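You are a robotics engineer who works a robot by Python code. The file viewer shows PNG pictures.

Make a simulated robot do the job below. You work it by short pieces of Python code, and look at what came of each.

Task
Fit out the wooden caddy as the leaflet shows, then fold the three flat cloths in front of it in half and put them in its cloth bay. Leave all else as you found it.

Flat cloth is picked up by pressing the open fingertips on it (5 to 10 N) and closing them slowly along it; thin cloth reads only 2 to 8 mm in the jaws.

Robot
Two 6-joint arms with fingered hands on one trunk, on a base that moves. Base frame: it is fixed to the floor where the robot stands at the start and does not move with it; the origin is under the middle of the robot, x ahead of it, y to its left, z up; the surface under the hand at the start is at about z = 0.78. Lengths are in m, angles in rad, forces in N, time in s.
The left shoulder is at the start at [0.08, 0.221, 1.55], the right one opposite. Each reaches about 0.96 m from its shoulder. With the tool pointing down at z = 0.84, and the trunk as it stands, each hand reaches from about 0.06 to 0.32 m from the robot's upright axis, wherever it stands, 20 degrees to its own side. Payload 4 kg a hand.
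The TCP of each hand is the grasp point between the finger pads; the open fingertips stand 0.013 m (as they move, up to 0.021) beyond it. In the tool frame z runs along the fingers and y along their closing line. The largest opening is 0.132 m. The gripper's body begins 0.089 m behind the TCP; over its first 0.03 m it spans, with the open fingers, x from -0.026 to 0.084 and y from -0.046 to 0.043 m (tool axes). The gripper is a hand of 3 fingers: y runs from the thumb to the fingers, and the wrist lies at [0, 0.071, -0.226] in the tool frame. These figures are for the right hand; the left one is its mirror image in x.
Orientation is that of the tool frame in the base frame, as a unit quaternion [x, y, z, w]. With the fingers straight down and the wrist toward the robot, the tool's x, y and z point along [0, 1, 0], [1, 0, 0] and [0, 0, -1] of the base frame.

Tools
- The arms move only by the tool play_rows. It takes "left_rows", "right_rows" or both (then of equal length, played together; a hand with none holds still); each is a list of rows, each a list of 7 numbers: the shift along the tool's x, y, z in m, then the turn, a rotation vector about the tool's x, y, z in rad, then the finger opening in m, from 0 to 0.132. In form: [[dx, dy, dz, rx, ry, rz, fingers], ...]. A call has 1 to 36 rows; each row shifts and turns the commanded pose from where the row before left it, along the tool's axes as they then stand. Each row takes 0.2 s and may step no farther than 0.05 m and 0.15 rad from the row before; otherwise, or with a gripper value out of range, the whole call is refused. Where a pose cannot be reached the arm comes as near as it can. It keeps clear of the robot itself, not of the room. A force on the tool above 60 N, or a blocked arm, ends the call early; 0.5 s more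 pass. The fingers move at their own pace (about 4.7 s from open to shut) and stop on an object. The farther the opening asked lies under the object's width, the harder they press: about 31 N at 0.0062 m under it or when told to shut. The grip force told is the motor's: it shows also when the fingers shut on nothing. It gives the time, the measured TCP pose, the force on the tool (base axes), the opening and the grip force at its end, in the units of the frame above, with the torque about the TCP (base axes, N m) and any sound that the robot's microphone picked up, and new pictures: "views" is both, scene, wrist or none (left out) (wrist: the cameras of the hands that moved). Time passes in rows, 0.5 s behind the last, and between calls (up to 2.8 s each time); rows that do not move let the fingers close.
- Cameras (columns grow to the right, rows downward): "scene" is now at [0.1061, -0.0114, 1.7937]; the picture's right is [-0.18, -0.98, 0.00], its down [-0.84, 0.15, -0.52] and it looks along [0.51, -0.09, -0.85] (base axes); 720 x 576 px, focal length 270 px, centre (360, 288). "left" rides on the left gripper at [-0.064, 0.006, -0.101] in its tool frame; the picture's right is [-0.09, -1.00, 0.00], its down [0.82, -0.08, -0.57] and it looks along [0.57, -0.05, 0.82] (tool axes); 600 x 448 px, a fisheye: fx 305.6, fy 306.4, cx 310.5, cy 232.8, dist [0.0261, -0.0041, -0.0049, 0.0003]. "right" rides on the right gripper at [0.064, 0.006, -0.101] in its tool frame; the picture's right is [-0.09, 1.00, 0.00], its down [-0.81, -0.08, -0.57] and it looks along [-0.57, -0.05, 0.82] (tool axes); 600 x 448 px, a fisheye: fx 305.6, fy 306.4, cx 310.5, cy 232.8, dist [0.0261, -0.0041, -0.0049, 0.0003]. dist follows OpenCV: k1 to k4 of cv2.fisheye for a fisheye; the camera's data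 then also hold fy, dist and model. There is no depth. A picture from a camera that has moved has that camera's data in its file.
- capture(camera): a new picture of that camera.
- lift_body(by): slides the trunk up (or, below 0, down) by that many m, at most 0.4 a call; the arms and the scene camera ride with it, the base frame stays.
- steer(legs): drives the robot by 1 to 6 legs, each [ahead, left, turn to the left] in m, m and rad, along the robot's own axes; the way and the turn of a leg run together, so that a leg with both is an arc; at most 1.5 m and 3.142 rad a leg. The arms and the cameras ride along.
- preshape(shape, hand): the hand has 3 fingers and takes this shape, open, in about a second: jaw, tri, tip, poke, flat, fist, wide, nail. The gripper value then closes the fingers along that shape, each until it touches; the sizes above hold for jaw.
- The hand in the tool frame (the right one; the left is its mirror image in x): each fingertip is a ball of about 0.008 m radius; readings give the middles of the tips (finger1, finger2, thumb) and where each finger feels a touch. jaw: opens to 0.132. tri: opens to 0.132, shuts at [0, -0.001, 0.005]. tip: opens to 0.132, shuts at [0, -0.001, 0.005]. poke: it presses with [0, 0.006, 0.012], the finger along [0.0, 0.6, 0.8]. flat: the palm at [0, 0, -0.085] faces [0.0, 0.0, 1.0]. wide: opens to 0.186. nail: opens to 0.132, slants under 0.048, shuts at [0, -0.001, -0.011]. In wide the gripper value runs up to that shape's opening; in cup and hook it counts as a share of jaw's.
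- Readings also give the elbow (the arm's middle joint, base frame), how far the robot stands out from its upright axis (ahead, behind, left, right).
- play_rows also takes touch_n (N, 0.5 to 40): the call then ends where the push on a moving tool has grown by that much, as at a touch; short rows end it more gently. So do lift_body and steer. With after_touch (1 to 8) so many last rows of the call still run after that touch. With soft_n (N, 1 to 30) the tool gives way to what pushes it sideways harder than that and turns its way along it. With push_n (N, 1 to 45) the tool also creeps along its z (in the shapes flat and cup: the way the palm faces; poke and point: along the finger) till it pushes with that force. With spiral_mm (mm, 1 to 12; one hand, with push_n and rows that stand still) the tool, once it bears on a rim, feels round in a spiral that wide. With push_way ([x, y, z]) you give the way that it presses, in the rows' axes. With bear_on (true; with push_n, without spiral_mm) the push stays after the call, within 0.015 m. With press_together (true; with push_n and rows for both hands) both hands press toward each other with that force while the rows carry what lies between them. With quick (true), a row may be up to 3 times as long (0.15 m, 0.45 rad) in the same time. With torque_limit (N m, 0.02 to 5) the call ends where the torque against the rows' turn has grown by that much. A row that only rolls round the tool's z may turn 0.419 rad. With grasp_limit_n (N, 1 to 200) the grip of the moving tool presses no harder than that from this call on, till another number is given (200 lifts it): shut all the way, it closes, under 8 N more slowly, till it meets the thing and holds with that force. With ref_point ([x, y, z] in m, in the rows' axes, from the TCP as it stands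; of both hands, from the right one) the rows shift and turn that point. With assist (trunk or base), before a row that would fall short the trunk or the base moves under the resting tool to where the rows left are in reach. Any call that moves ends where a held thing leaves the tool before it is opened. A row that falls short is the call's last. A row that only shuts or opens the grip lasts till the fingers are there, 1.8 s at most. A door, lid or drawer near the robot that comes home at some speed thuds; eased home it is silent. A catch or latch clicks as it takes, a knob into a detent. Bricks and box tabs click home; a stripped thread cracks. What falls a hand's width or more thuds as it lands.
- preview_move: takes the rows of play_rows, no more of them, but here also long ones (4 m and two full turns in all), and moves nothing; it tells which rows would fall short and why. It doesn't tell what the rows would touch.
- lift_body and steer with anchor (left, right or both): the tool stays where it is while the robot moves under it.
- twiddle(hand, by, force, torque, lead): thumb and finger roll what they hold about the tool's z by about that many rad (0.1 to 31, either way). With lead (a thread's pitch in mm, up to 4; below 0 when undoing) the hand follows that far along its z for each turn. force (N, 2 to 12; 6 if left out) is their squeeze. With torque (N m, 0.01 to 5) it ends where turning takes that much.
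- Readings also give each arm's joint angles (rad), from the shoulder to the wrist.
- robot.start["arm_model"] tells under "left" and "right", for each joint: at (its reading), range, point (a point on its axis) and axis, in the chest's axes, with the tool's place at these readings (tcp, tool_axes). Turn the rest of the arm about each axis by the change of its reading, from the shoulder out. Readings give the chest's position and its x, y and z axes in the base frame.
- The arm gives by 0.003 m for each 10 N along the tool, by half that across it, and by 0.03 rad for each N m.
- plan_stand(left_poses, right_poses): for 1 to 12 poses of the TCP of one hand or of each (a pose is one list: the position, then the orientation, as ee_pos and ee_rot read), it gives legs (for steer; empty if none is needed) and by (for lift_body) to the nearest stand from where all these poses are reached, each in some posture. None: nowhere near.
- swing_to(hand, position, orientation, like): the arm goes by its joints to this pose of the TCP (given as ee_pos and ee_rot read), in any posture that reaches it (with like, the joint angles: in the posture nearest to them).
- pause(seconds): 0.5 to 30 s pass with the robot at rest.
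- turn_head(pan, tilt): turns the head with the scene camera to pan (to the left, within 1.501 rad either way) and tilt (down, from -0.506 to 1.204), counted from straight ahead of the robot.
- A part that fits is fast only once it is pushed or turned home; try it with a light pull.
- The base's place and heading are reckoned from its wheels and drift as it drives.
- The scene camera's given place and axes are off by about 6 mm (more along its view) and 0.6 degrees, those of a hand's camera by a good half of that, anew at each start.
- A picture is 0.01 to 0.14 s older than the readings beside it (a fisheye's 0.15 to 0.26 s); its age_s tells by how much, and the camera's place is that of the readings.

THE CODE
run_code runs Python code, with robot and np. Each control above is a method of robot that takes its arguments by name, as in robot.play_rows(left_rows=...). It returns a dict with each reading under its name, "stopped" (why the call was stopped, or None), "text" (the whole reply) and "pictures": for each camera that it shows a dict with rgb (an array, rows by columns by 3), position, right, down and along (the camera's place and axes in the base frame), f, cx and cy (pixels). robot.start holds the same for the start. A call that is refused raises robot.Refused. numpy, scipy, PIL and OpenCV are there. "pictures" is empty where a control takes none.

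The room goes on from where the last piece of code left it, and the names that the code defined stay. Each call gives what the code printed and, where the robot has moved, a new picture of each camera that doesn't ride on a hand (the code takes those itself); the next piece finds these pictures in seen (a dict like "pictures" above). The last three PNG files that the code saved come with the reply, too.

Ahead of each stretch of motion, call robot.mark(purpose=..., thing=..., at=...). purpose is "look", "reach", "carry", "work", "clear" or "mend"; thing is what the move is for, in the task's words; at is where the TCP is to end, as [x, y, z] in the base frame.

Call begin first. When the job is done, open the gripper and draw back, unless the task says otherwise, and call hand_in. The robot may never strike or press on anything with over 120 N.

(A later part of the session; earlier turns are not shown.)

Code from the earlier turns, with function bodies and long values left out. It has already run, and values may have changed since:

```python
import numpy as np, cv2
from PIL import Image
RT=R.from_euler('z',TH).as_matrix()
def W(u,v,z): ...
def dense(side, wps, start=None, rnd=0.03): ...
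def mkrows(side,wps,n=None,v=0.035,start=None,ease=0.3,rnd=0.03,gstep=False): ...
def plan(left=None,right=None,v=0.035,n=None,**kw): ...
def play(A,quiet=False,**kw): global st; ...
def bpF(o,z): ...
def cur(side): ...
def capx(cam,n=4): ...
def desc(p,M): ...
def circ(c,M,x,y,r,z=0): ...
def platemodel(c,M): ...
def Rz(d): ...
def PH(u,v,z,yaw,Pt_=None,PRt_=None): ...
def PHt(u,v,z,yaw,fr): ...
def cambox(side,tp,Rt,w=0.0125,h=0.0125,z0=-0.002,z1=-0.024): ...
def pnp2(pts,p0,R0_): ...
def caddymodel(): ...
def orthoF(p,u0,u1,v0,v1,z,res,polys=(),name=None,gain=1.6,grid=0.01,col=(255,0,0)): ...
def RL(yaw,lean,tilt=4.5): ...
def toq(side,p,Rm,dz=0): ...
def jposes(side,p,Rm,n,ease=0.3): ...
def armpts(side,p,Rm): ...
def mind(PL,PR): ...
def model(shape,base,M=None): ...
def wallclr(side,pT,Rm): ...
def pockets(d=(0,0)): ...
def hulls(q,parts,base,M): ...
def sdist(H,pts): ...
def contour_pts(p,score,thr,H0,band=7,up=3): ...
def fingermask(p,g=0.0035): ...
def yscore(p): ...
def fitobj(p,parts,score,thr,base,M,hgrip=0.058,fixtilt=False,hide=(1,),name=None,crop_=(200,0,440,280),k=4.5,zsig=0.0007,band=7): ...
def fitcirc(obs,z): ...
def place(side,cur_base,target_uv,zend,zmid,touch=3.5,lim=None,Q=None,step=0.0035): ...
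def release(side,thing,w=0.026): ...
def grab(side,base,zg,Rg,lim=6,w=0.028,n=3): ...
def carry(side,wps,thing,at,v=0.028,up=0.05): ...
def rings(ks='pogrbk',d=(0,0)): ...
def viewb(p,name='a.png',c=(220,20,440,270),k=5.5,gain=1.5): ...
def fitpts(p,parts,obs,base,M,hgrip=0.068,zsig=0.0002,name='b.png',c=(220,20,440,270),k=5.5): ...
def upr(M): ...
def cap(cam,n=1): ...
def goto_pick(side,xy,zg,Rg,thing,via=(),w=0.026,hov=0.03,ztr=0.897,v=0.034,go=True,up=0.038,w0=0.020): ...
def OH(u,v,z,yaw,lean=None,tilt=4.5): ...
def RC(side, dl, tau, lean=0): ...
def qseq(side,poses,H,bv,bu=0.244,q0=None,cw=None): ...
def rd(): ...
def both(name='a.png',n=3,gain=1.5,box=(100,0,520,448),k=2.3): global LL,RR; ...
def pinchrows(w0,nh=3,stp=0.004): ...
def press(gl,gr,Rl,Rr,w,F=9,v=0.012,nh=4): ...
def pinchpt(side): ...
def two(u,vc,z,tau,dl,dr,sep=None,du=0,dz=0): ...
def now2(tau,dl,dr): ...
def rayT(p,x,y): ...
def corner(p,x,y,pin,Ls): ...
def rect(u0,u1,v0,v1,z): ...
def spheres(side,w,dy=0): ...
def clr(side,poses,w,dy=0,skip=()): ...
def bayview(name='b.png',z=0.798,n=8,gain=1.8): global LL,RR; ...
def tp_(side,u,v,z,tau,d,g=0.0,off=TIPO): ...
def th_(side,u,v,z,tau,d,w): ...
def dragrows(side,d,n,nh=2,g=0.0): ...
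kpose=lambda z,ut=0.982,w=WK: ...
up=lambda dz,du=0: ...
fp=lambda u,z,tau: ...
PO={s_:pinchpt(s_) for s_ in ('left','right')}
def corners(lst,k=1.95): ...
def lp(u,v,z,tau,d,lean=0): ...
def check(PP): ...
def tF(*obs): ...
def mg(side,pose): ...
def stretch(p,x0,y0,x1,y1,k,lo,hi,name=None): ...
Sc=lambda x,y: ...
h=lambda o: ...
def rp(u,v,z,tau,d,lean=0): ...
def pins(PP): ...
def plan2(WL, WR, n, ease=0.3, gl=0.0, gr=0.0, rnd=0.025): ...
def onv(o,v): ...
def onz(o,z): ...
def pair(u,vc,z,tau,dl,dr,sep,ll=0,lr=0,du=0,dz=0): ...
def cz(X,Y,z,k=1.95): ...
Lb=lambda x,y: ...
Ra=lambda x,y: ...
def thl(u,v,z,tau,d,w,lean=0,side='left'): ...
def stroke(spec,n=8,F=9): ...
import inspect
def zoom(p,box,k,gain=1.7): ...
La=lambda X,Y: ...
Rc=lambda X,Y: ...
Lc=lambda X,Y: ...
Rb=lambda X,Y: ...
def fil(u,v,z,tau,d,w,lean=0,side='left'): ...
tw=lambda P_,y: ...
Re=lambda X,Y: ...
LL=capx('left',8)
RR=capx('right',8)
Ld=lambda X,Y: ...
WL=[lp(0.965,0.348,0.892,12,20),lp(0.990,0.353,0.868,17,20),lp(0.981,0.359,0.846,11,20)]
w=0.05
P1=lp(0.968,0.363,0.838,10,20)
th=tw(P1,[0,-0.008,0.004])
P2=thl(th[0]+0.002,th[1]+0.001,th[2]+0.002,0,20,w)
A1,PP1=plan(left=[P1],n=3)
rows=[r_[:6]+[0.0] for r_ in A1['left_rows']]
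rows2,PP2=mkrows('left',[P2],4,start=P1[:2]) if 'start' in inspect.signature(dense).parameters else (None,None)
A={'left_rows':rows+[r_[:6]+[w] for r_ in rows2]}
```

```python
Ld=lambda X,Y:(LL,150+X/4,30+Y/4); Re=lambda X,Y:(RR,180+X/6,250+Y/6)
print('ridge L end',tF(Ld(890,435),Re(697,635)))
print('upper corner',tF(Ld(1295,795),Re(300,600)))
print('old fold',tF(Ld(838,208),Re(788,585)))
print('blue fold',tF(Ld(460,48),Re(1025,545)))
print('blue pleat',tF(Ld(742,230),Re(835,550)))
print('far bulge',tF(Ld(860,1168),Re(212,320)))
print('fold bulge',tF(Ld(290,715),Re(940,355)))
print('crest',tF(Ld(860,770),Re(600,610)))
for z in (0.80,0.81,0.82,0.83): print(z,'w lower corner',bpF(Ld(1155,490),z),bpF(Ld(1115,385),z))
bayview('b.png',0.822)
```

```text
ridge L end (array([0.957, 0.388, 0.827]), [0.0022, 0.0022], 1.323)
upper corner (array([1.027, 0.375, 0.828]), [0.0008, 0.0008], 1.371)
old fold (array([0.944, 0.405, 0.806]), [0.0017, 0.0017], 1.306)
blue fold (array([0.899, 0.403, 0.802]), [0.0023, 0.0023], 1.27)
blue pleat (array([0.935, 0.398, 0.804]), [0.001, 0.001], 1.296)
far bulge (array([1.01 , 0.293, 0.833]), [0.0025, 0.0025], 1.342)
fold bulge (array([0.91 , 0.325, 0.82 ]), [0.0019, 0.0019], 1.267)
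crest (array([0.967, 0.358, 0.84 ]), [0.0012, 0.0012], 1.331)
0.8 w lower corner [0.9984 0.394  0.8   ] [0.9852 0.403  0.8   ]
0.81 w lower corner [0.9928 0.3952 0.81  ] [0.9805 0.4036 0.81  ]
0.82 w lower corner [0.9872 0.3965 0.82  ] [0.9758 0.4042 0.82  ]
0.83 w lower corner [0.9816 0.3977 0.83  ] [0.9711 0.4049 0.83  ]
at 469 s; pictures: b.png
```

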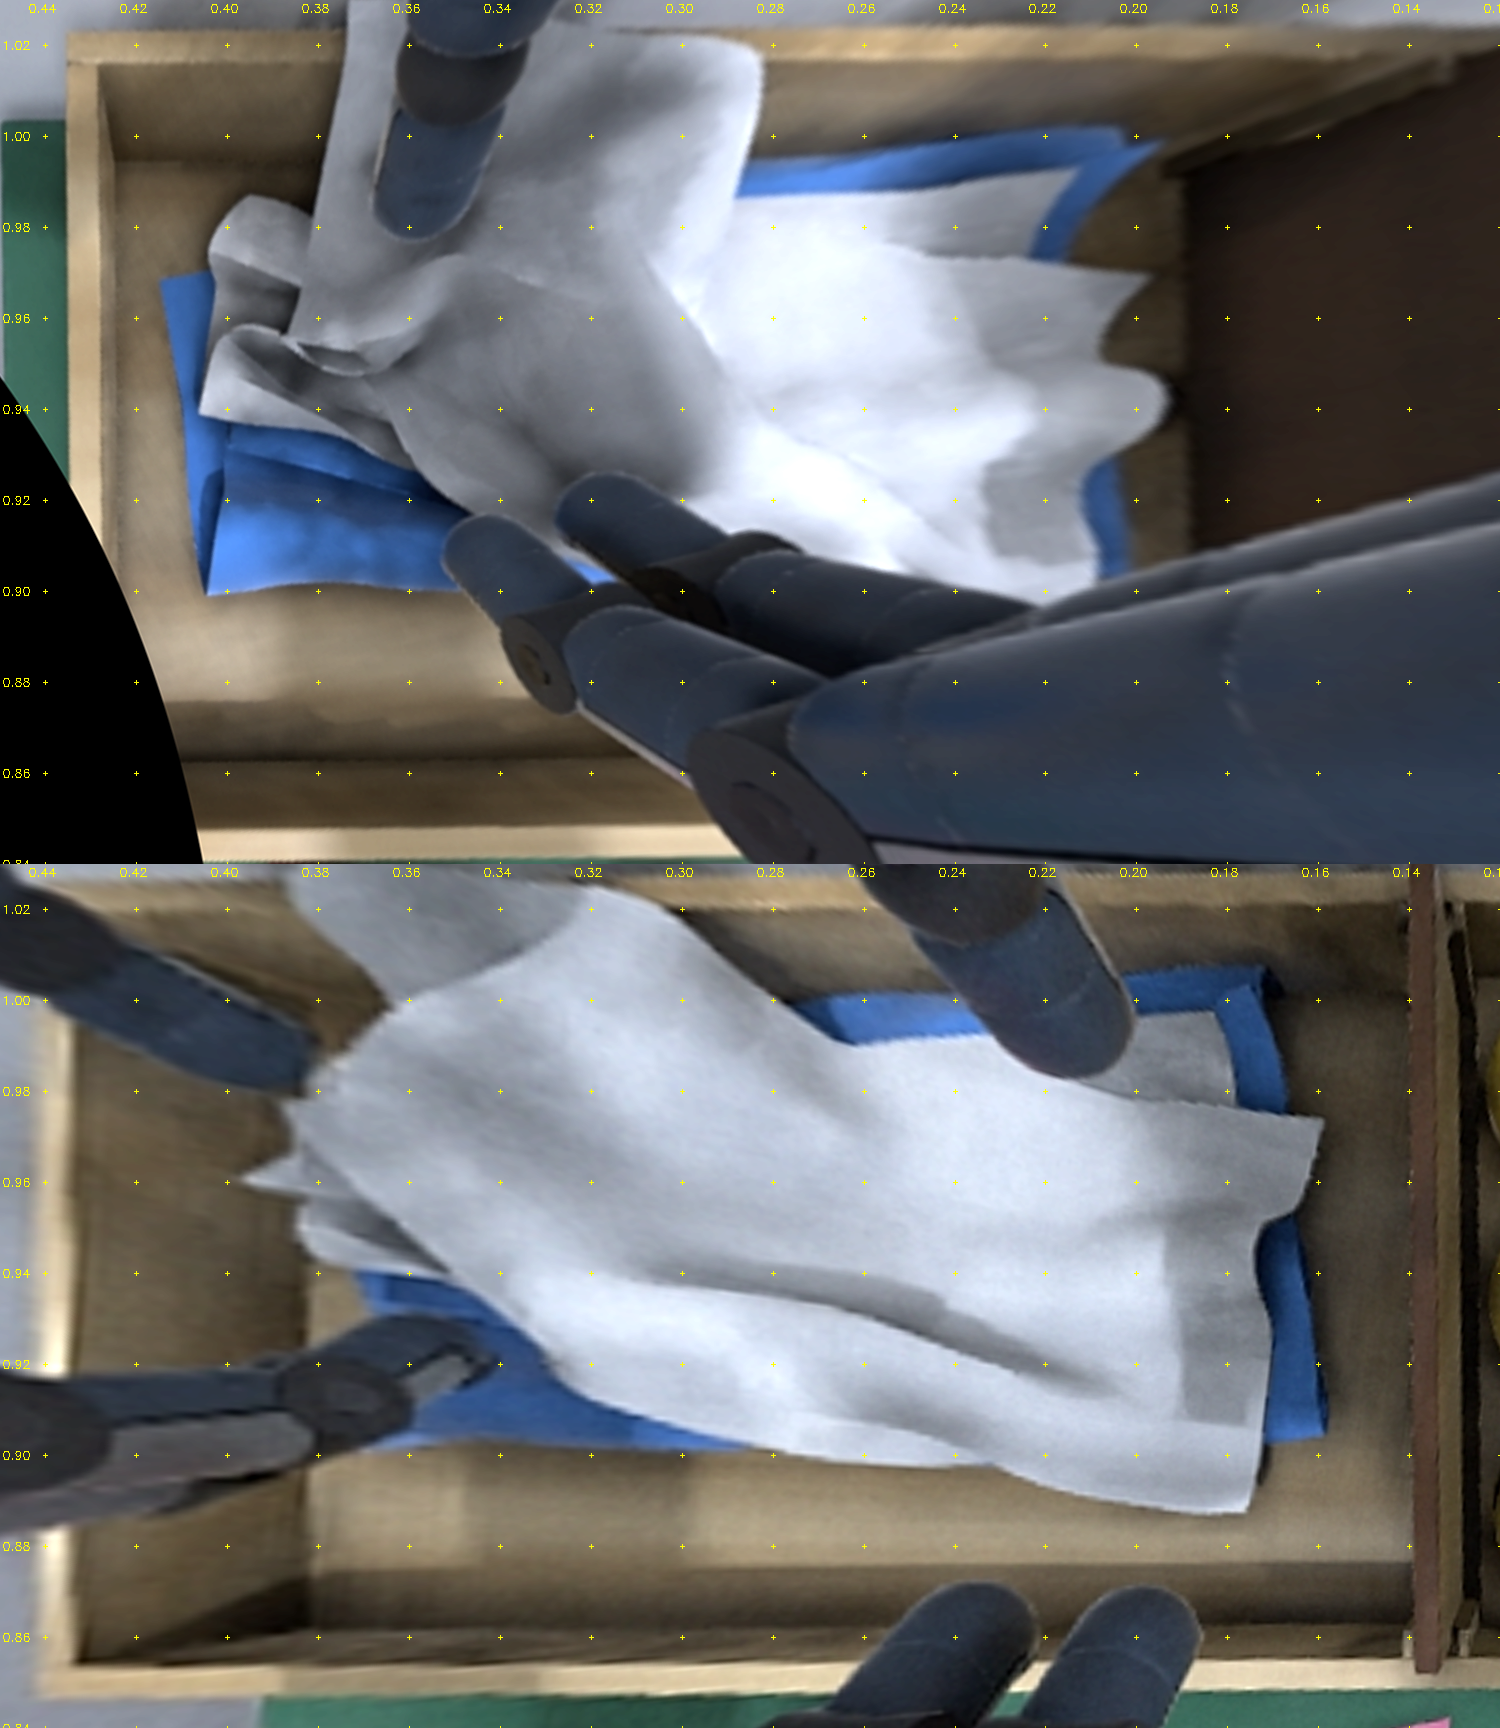

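```python
w=0.028
P1=thl(0.981,0.366,0.846,2,20,w);P2=thl(0.982,0.366,0.8265,2,20,w)
A,PP=plan(left=[P1,P2],n=7)
for r_ in A['left_rows']: r_[6]=w
print(clr('left',PP['left'][2:],w),clr('left',PP['left'][:2],0.045))
robot.mark(purpose='mend',thing='white cloth',at=[float(x) for x in P2[0]])
play(A,quiet=True);rd()
LL=capx('left',8);RR=capx('right',8)
Image.fromarray(zoom(LL,(150,30,500,330),4)).save('d.png')
Image.fromarray(zoom(RR,(180,250,400,400),6,1.9)).save('e.png')
```

```text
left rows 7 min margin 0.24 at 0 end 0.25 [ 0.01  0.52  0.    1.19 -0.25 -1.01 -2.75]
[('back', (0.0167, 4)), ('wall', (0.0187, 4)), ('floor', (0.0218, 4))] [('wall', (0.0214, 1)), ('back', (0.0265, 1)), ('floor', (0.0397, 0))]
left [0.9603 0.3586 0.8299] F [-0.1, -0.6, -0.1] w 0.0279 gf 0.0 touch None tips [[-0.0127, 0.0223, 0.0054], [0.0124, 0.0223, 0.0051], [0.0005, -0.0236, 0.0042]]
right [0.9156 0.1774 0.8948] F [0.1, -0.1, 0.4] w 0.0675 gf 0.1 touch None tips [[0.0124, 0.0426, 0.0054], [-0.0123, 0.0418, 0.0051], [0.0006, -0.0428, 0.0038]]
stopped None 470.9
at 471 s; pictures: scene, d.png, e.png
```

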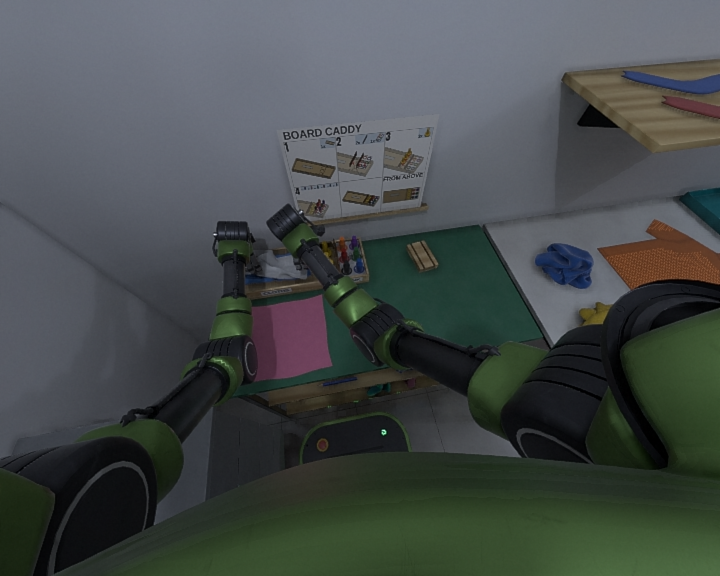

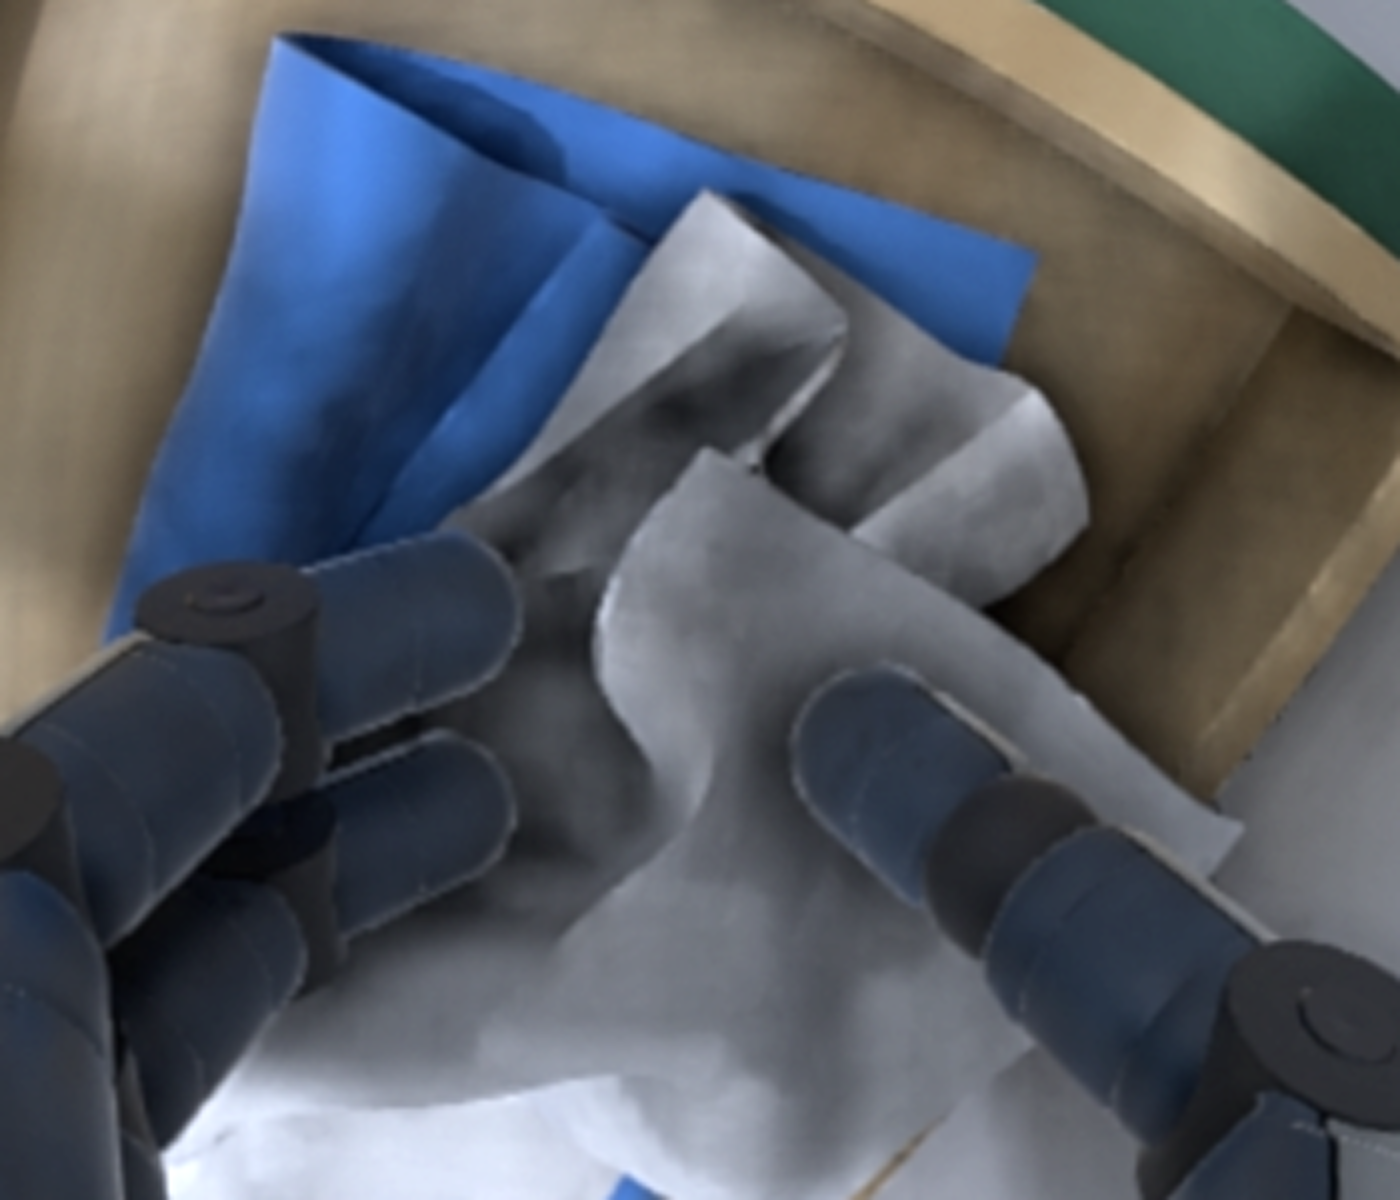

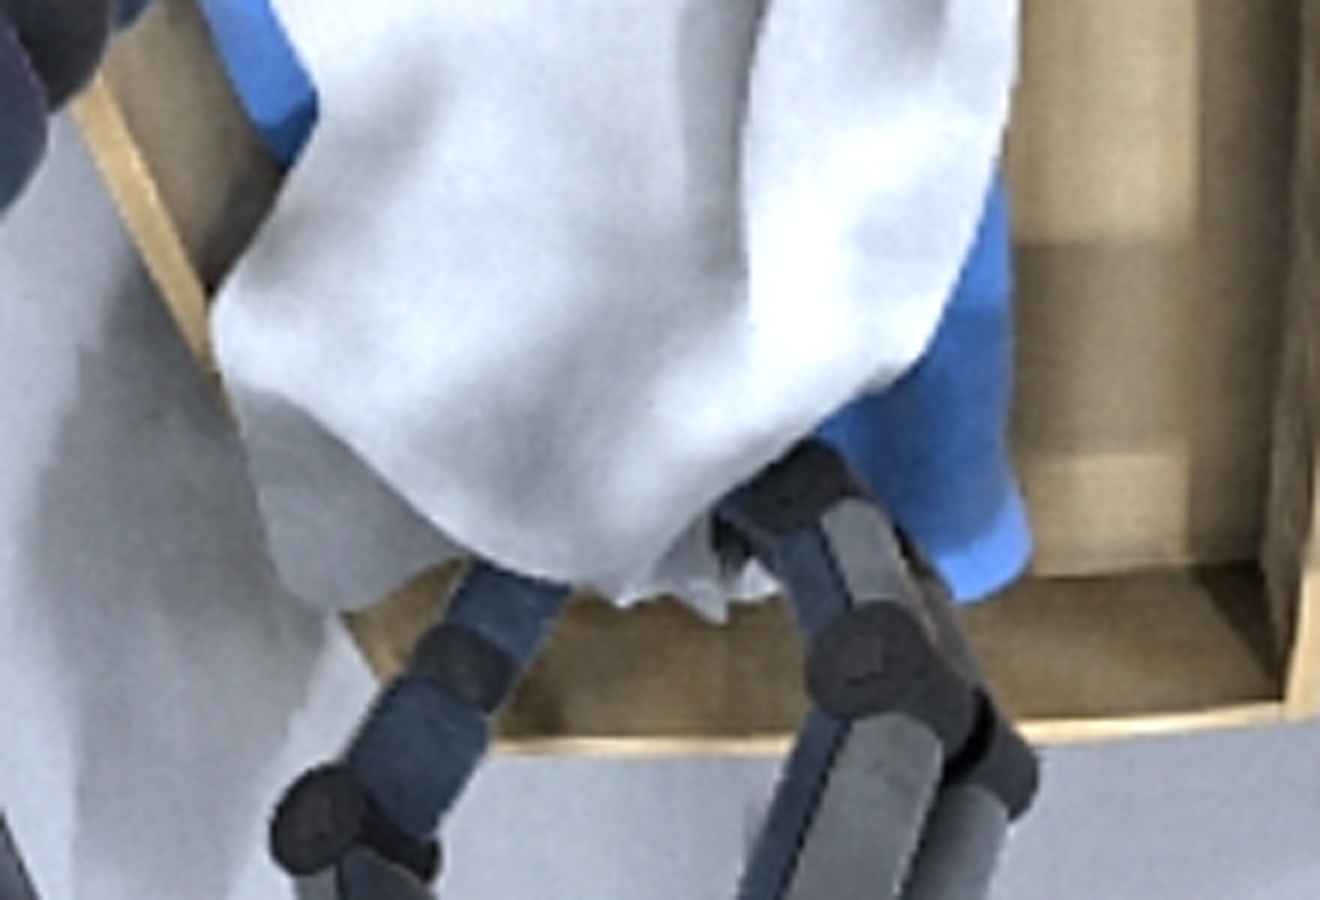

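```python
p,M=cur('left');d=M.T@(RT@np.array([0.001,0.0,-0.0045]))
rows=[[*map(float,d*0.6),0,0,0,w],[*map(float,d*0.4),0,0,0,0.0],[0,0,0,0,0,0,0.0],[0,0,0,0,0,0,0.0]]
play({'left_rows':rows},quiet=True);rd()
LL=capx('left',8);RR=capx('right',8)
Image.fromarray(zoom(LL,(150,30,500,330),4)).save('d.png')
Image.fromarray(zoom(RR,(180,250,400,400),6,1.9)).save('e.png')
```

```text
left [0.9607 0.3583 0.8256] F [0.7, -0.5, 0.1] w 0.0 gf 0.1 touch None tips [[-0.0118, 0.0111, 0.0048], [0.0125, 0.0089, 0.0062], [0.0, -0.0059, 0.0046]]
right [0.9155 0.1774 0.8948] F [0.3, -0.2, 0.6] w 0.0675 gf 0.0 touch None tips [[0.0124, 0.0426, 0.0054], [-0.0123, 0.0418, 0.0051], [0.0006, -0.0428, 0.0038]]
stopped None 472.4
at 473 s; pictures: scene, d.png, e.png
```

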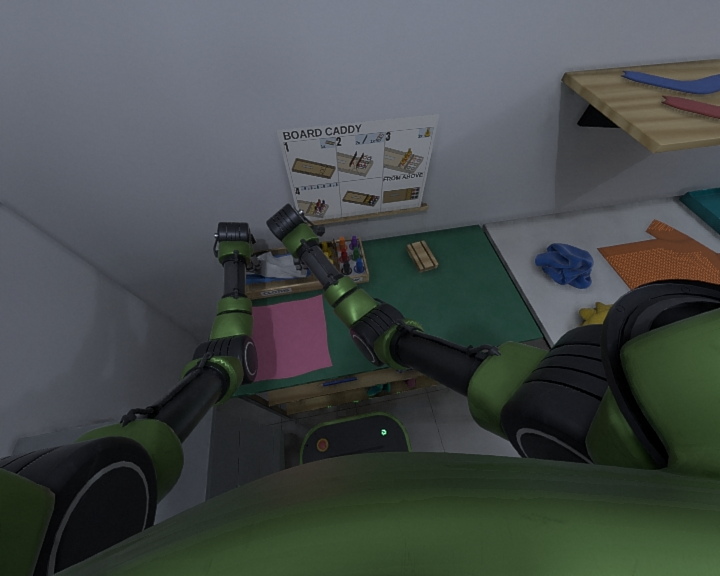

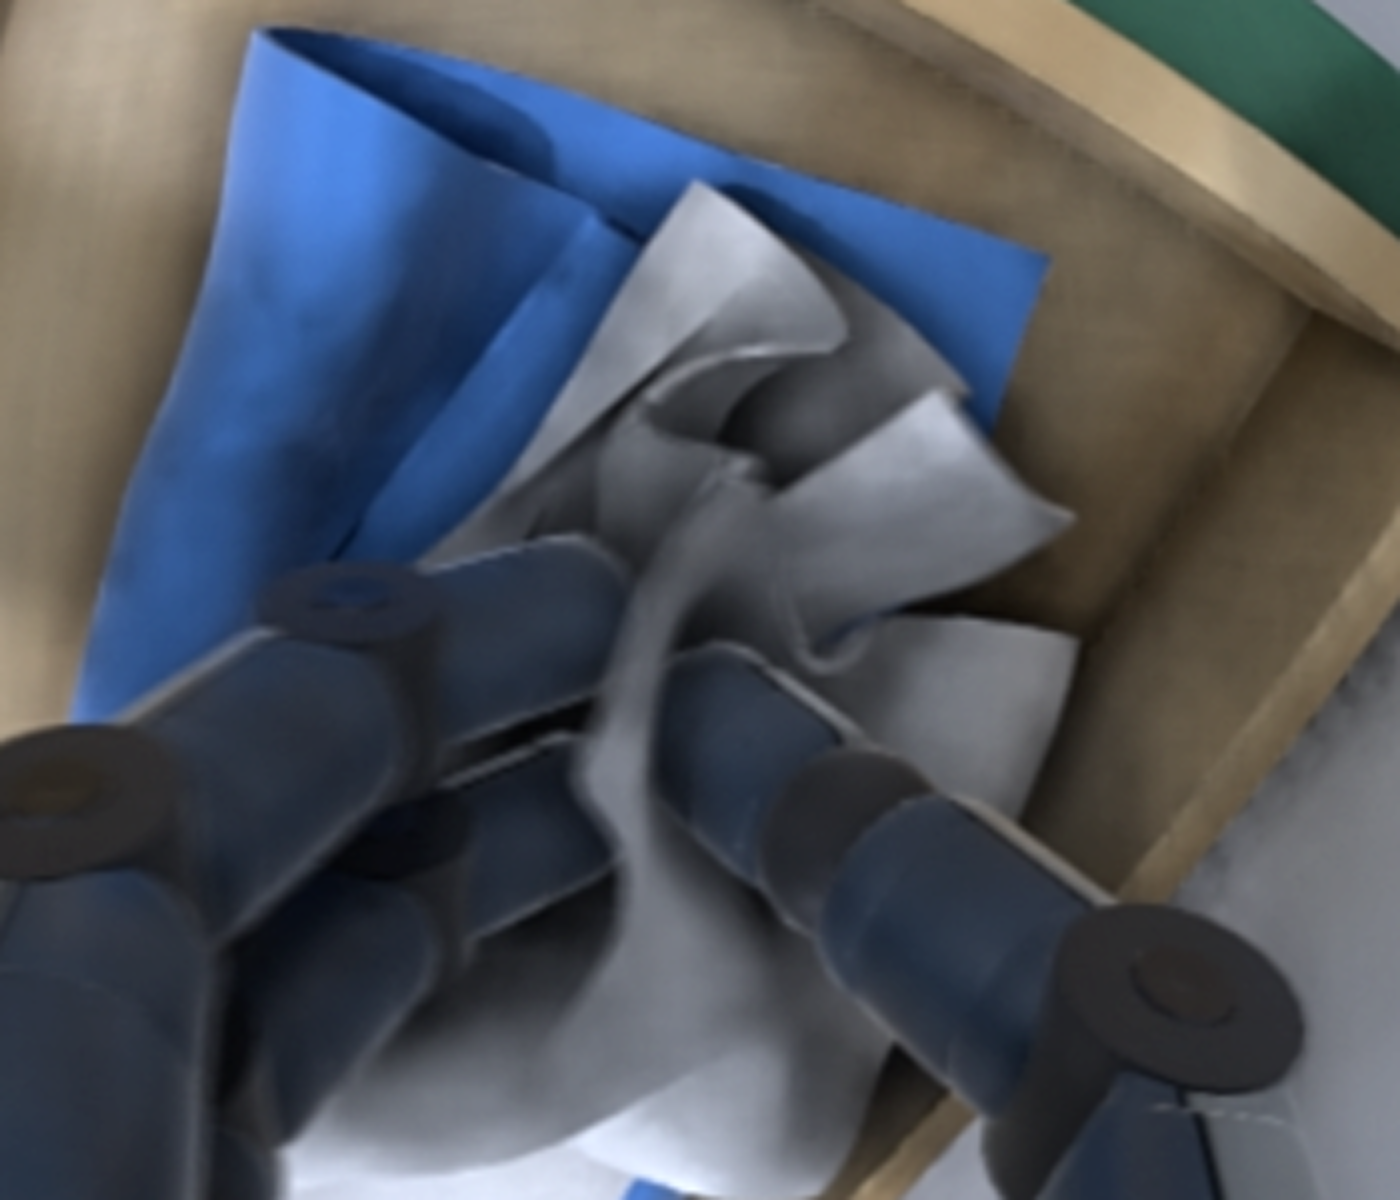

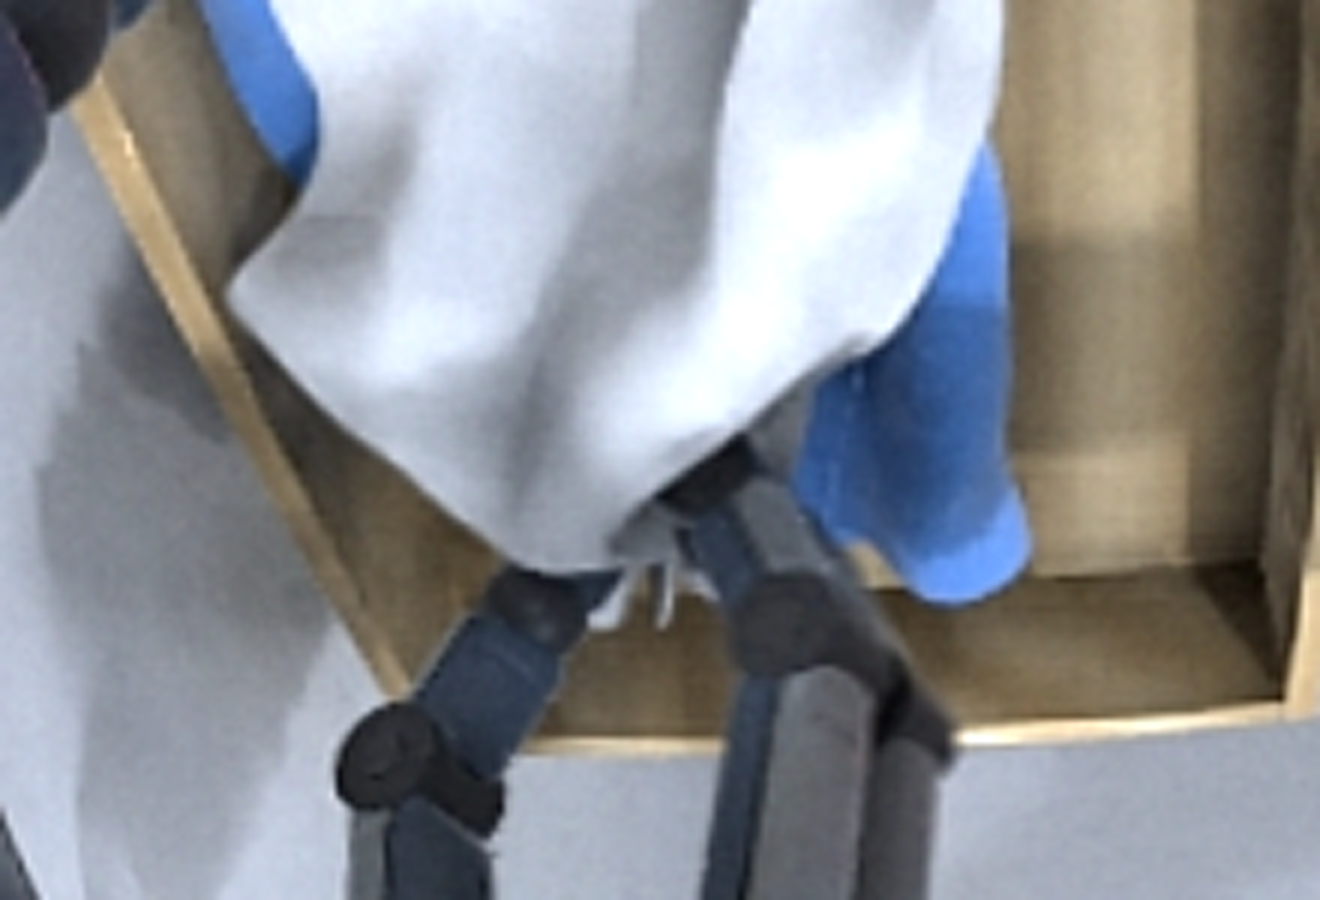

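```python
PO['left']=np.array([0,0.001,0.005])
WL=[lp(0.955,0.355,0.845,3,20),lp(0.935,0.345,0.888,5,20)]
A,PP=plan(left=WL,n=7)
for r_ in A['left_rows']: r_[6]=0.0
print(mind(PP['left'],[cur('right')]*7))
robot.mark(purpose='mend',thing='white cloth',at=[float(x) for x in WL[-1][0]])
play(A,quiet=True);rd()
LL=capx('left',8);RR=capx('right',8)
Image.fromarray(zoom(LL,(150,30,500,330),4)).save('d.png')
Image.fromarray(zoom(RR,(160,100,420,448),3.5,1.9)).save('e.png')
```

```text
left rows 7 min margin 0.23 at 5 end 0.23 [-0.01  0.44  0.    1.49 -0.25 -1.18 -2.77]
[0.16 0.15 0.15 0.15 0.15 0.14 0.14]
left [0.9356 0.3457 0.8928] F [0.2, -0.6, -0.4] w 0.0 gf 31.1 touch None tips [[-0.0123, 0.0059, 0.0058], [0.0119, 0.0042, 0.0058], [0.0, -0.0059, 0.0046]]
right [0.9156 0.1774 0.8948] F [0.1, -0.1, 0.5] w 0.0675 gf 0.0 touch None tips [[0.0124, 0.0426, 0.0054], [-0.0123, 0.0418, 0.0051], [0.0006, -0.0428, 0.0038]]
stopped None 478.0
at 478 s; pictures: scene, d.png, e.png
```

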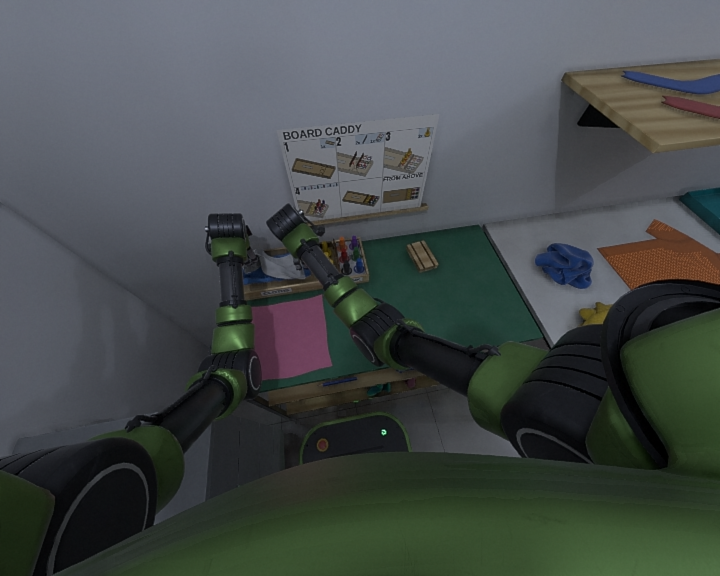

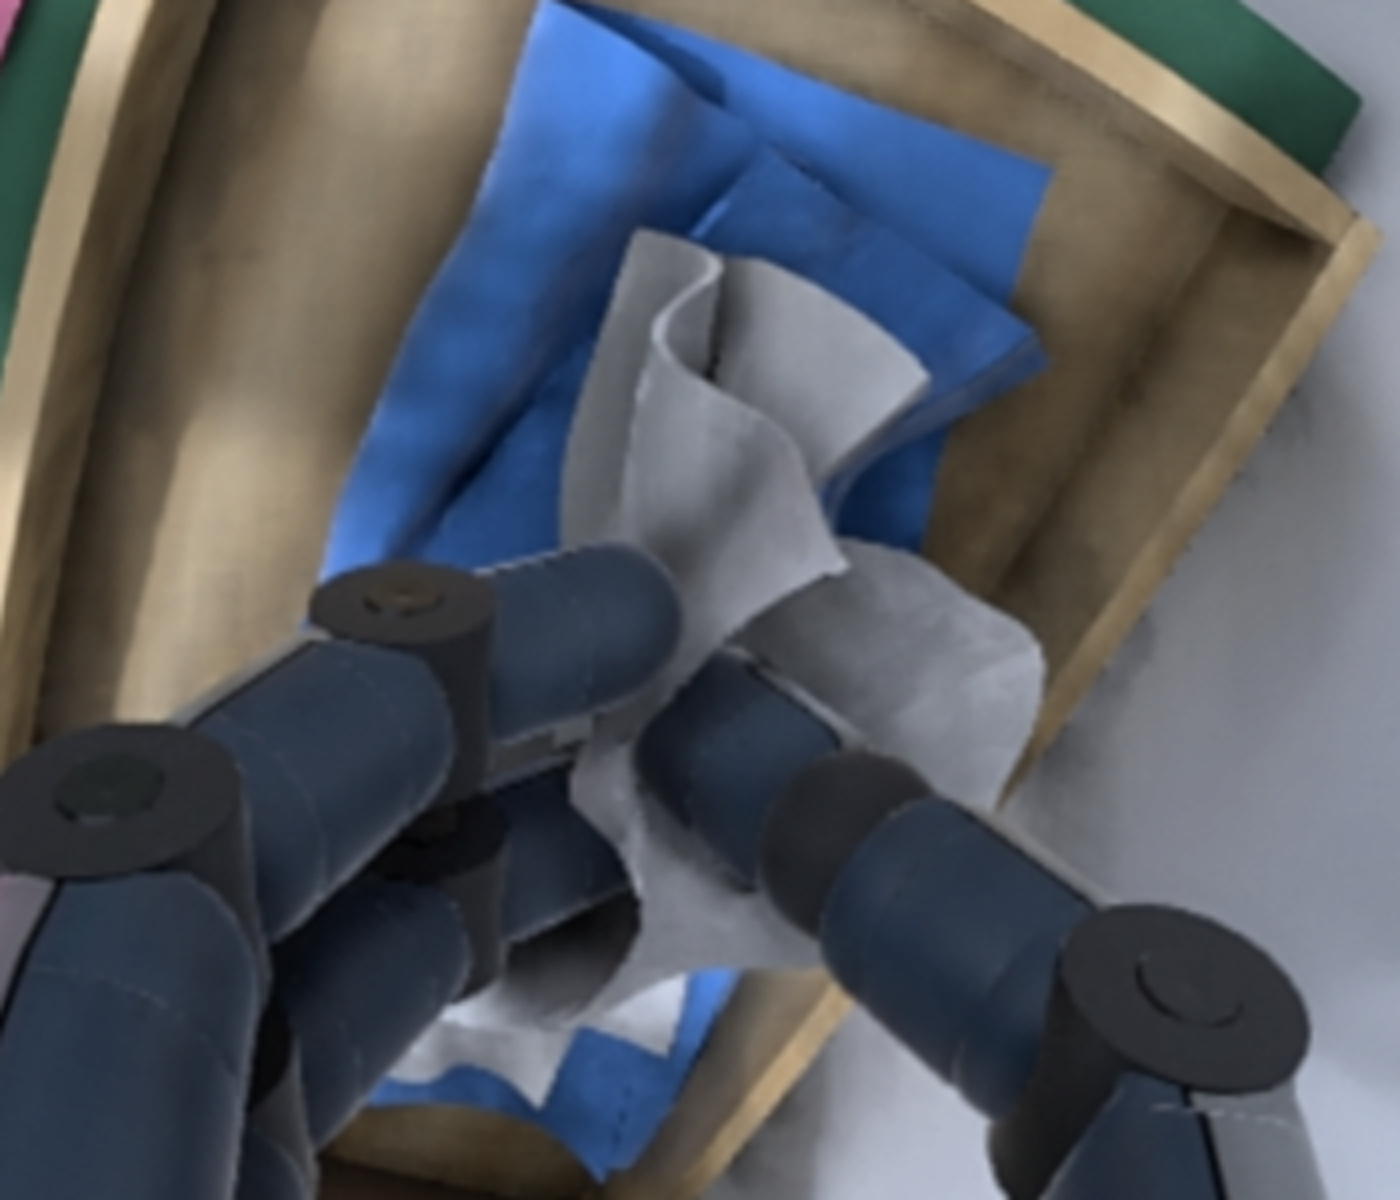

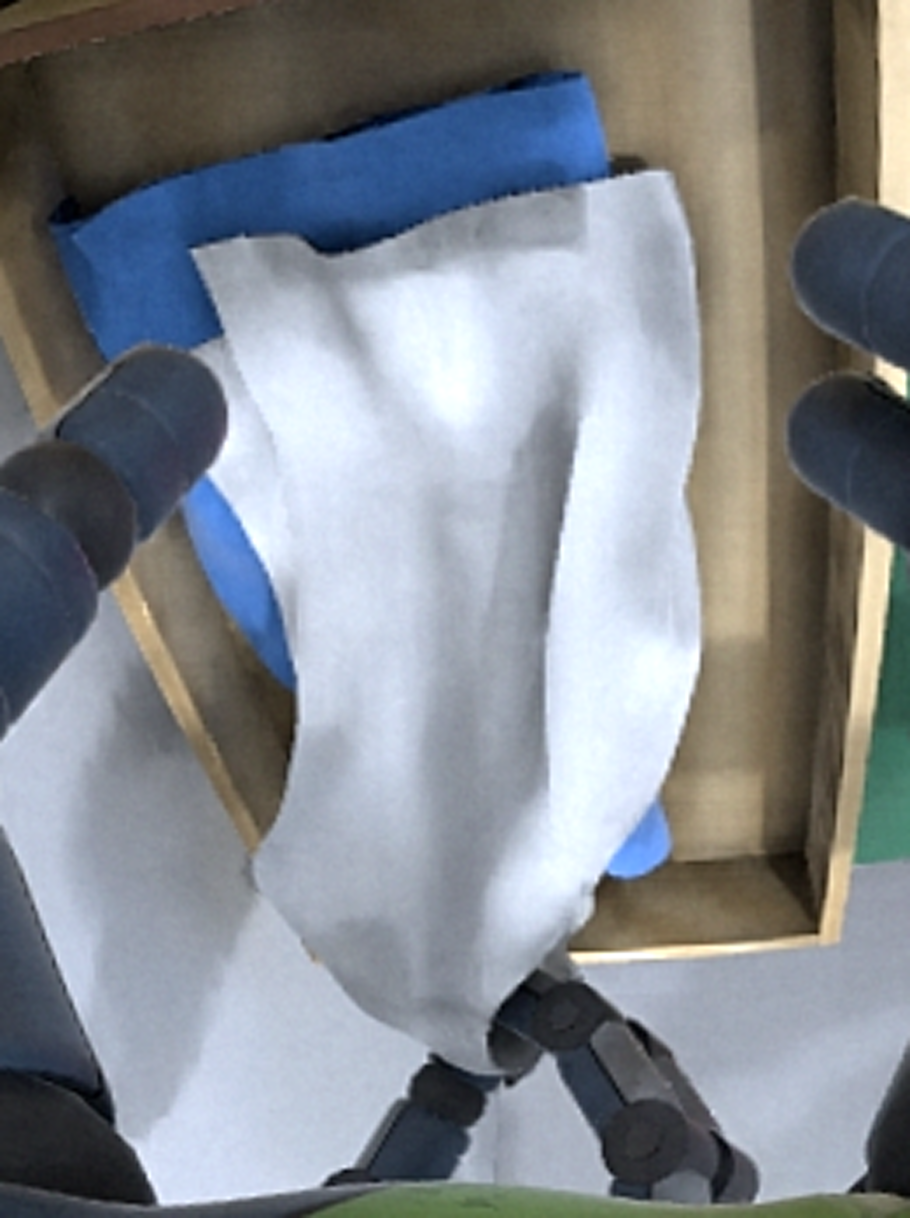

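```python
WL=[lp(0.925,0.335,0.93,8,20),lp(0.905,0.318,0.965,12,20)]
WR=[(W(0.90,0.16,0.915),RC('right',4,6,0),0.067),(W(0.875,0.135,0.935),RC('right',6,10,0),0.067)]
A,PP=plan2(WL,WR,8,gl=0.0,gr=0.067)
check(PP);print(clr('left',PP['left'],0),clr('right',PP['right'],0.067))
```

```text
left [0.23 0.23 0.23 0.23 0.24 0.24 0.24 0.25] dq 0.05 [-0.07  0.37  0.    1.81 -0.28 -1.32 -2.76]
right [0.45 0.45 0.45 0.45 0.45 0.45 0.45 0.45] dq 0.07 [-0.52  0.43  0.    1.61 -0.48 -1.3  -2.55]
arms [0.14 0.15 0.15 0.15 0.15 0.15 0.16 0.16]
[('wall', (0.0551, 0)), ('front', (0.0839, 0)), ('back', (0.0875, 0))] [('ledge', (0.023, 0)), ('leaf', (0.0306, 0)), ('div', (0.0424, 0))]
at 478 s; pictures: none, as the robot has not moved
```

```python
robot.mark(purpose='mend',thing='white cloth',at=[float(x) for x in WL[-1][0]])
play(A,quiet=True);rd()
both('a.png',n=6,box=(60,0,560,448),k=1.95,gain=1.7)
```

```text
left [0.9047 0.3182 0.97  ] F [0.5, -0.9, -1.3] w 0.0 gf 30.9 touch None tips [[-0.0123, 0.0059, 0.0058], [0.0119, 0.0042, 0.0058], [0.0, -0.0059, 0.0046]]
right [0.8753 0.1347 0.9352] F [-0.1, -0.1, 0.9] w 0.0675 gf 0.1 touch None tips [[0.0124, 0.0426, 0.0054], [-0.0123, 0.0418, 0.0051], [0.0006, -0.0428, 0.0038]]
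stopped None 480.2
at 481 s; pictures: scene, a.png
```

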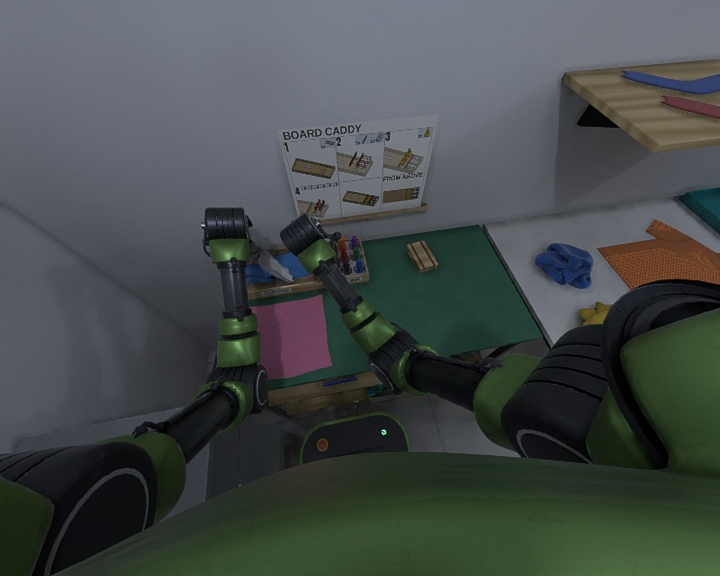

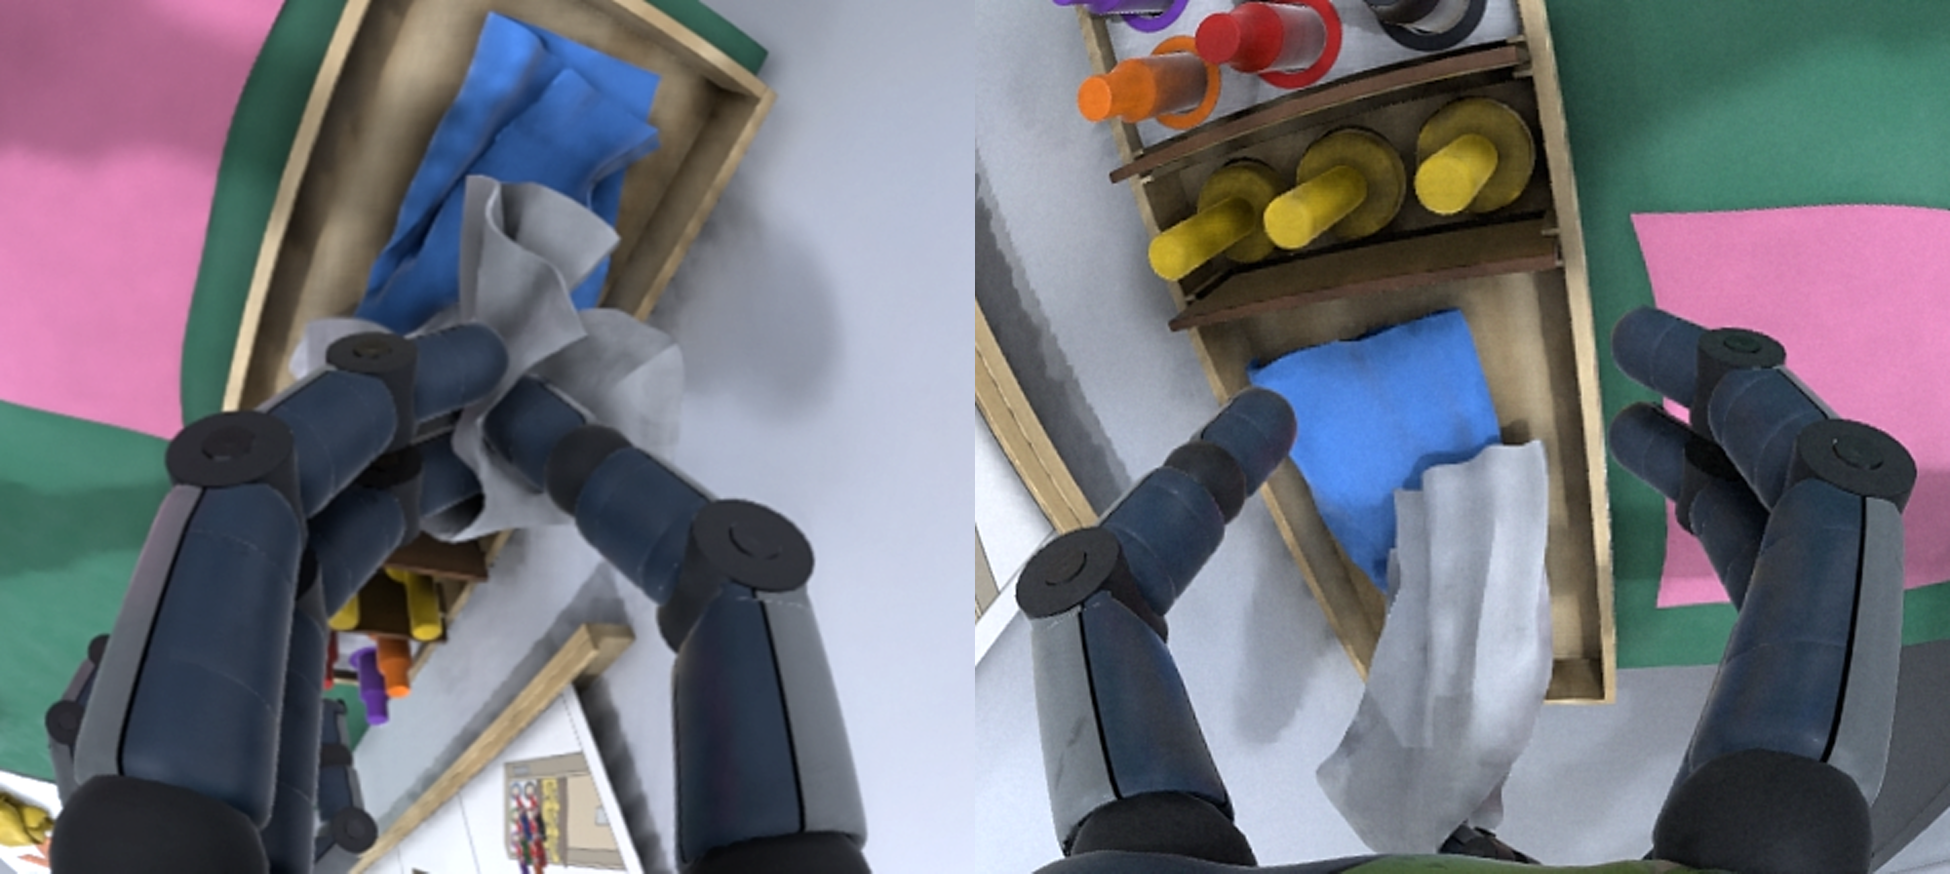

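```python
bayview('b.png',0.80)
Image.fromarray(zoom(LL,(220,0,440,180),6,1.9)).save('d.png')
sc_=capx('scene',12)
Image.fromarray(zoom(sc_,(225,215,335,305),11,1.7)).save('e.png')
```

```text
at 481 s; pictures: b.png, d.png, e.png
```

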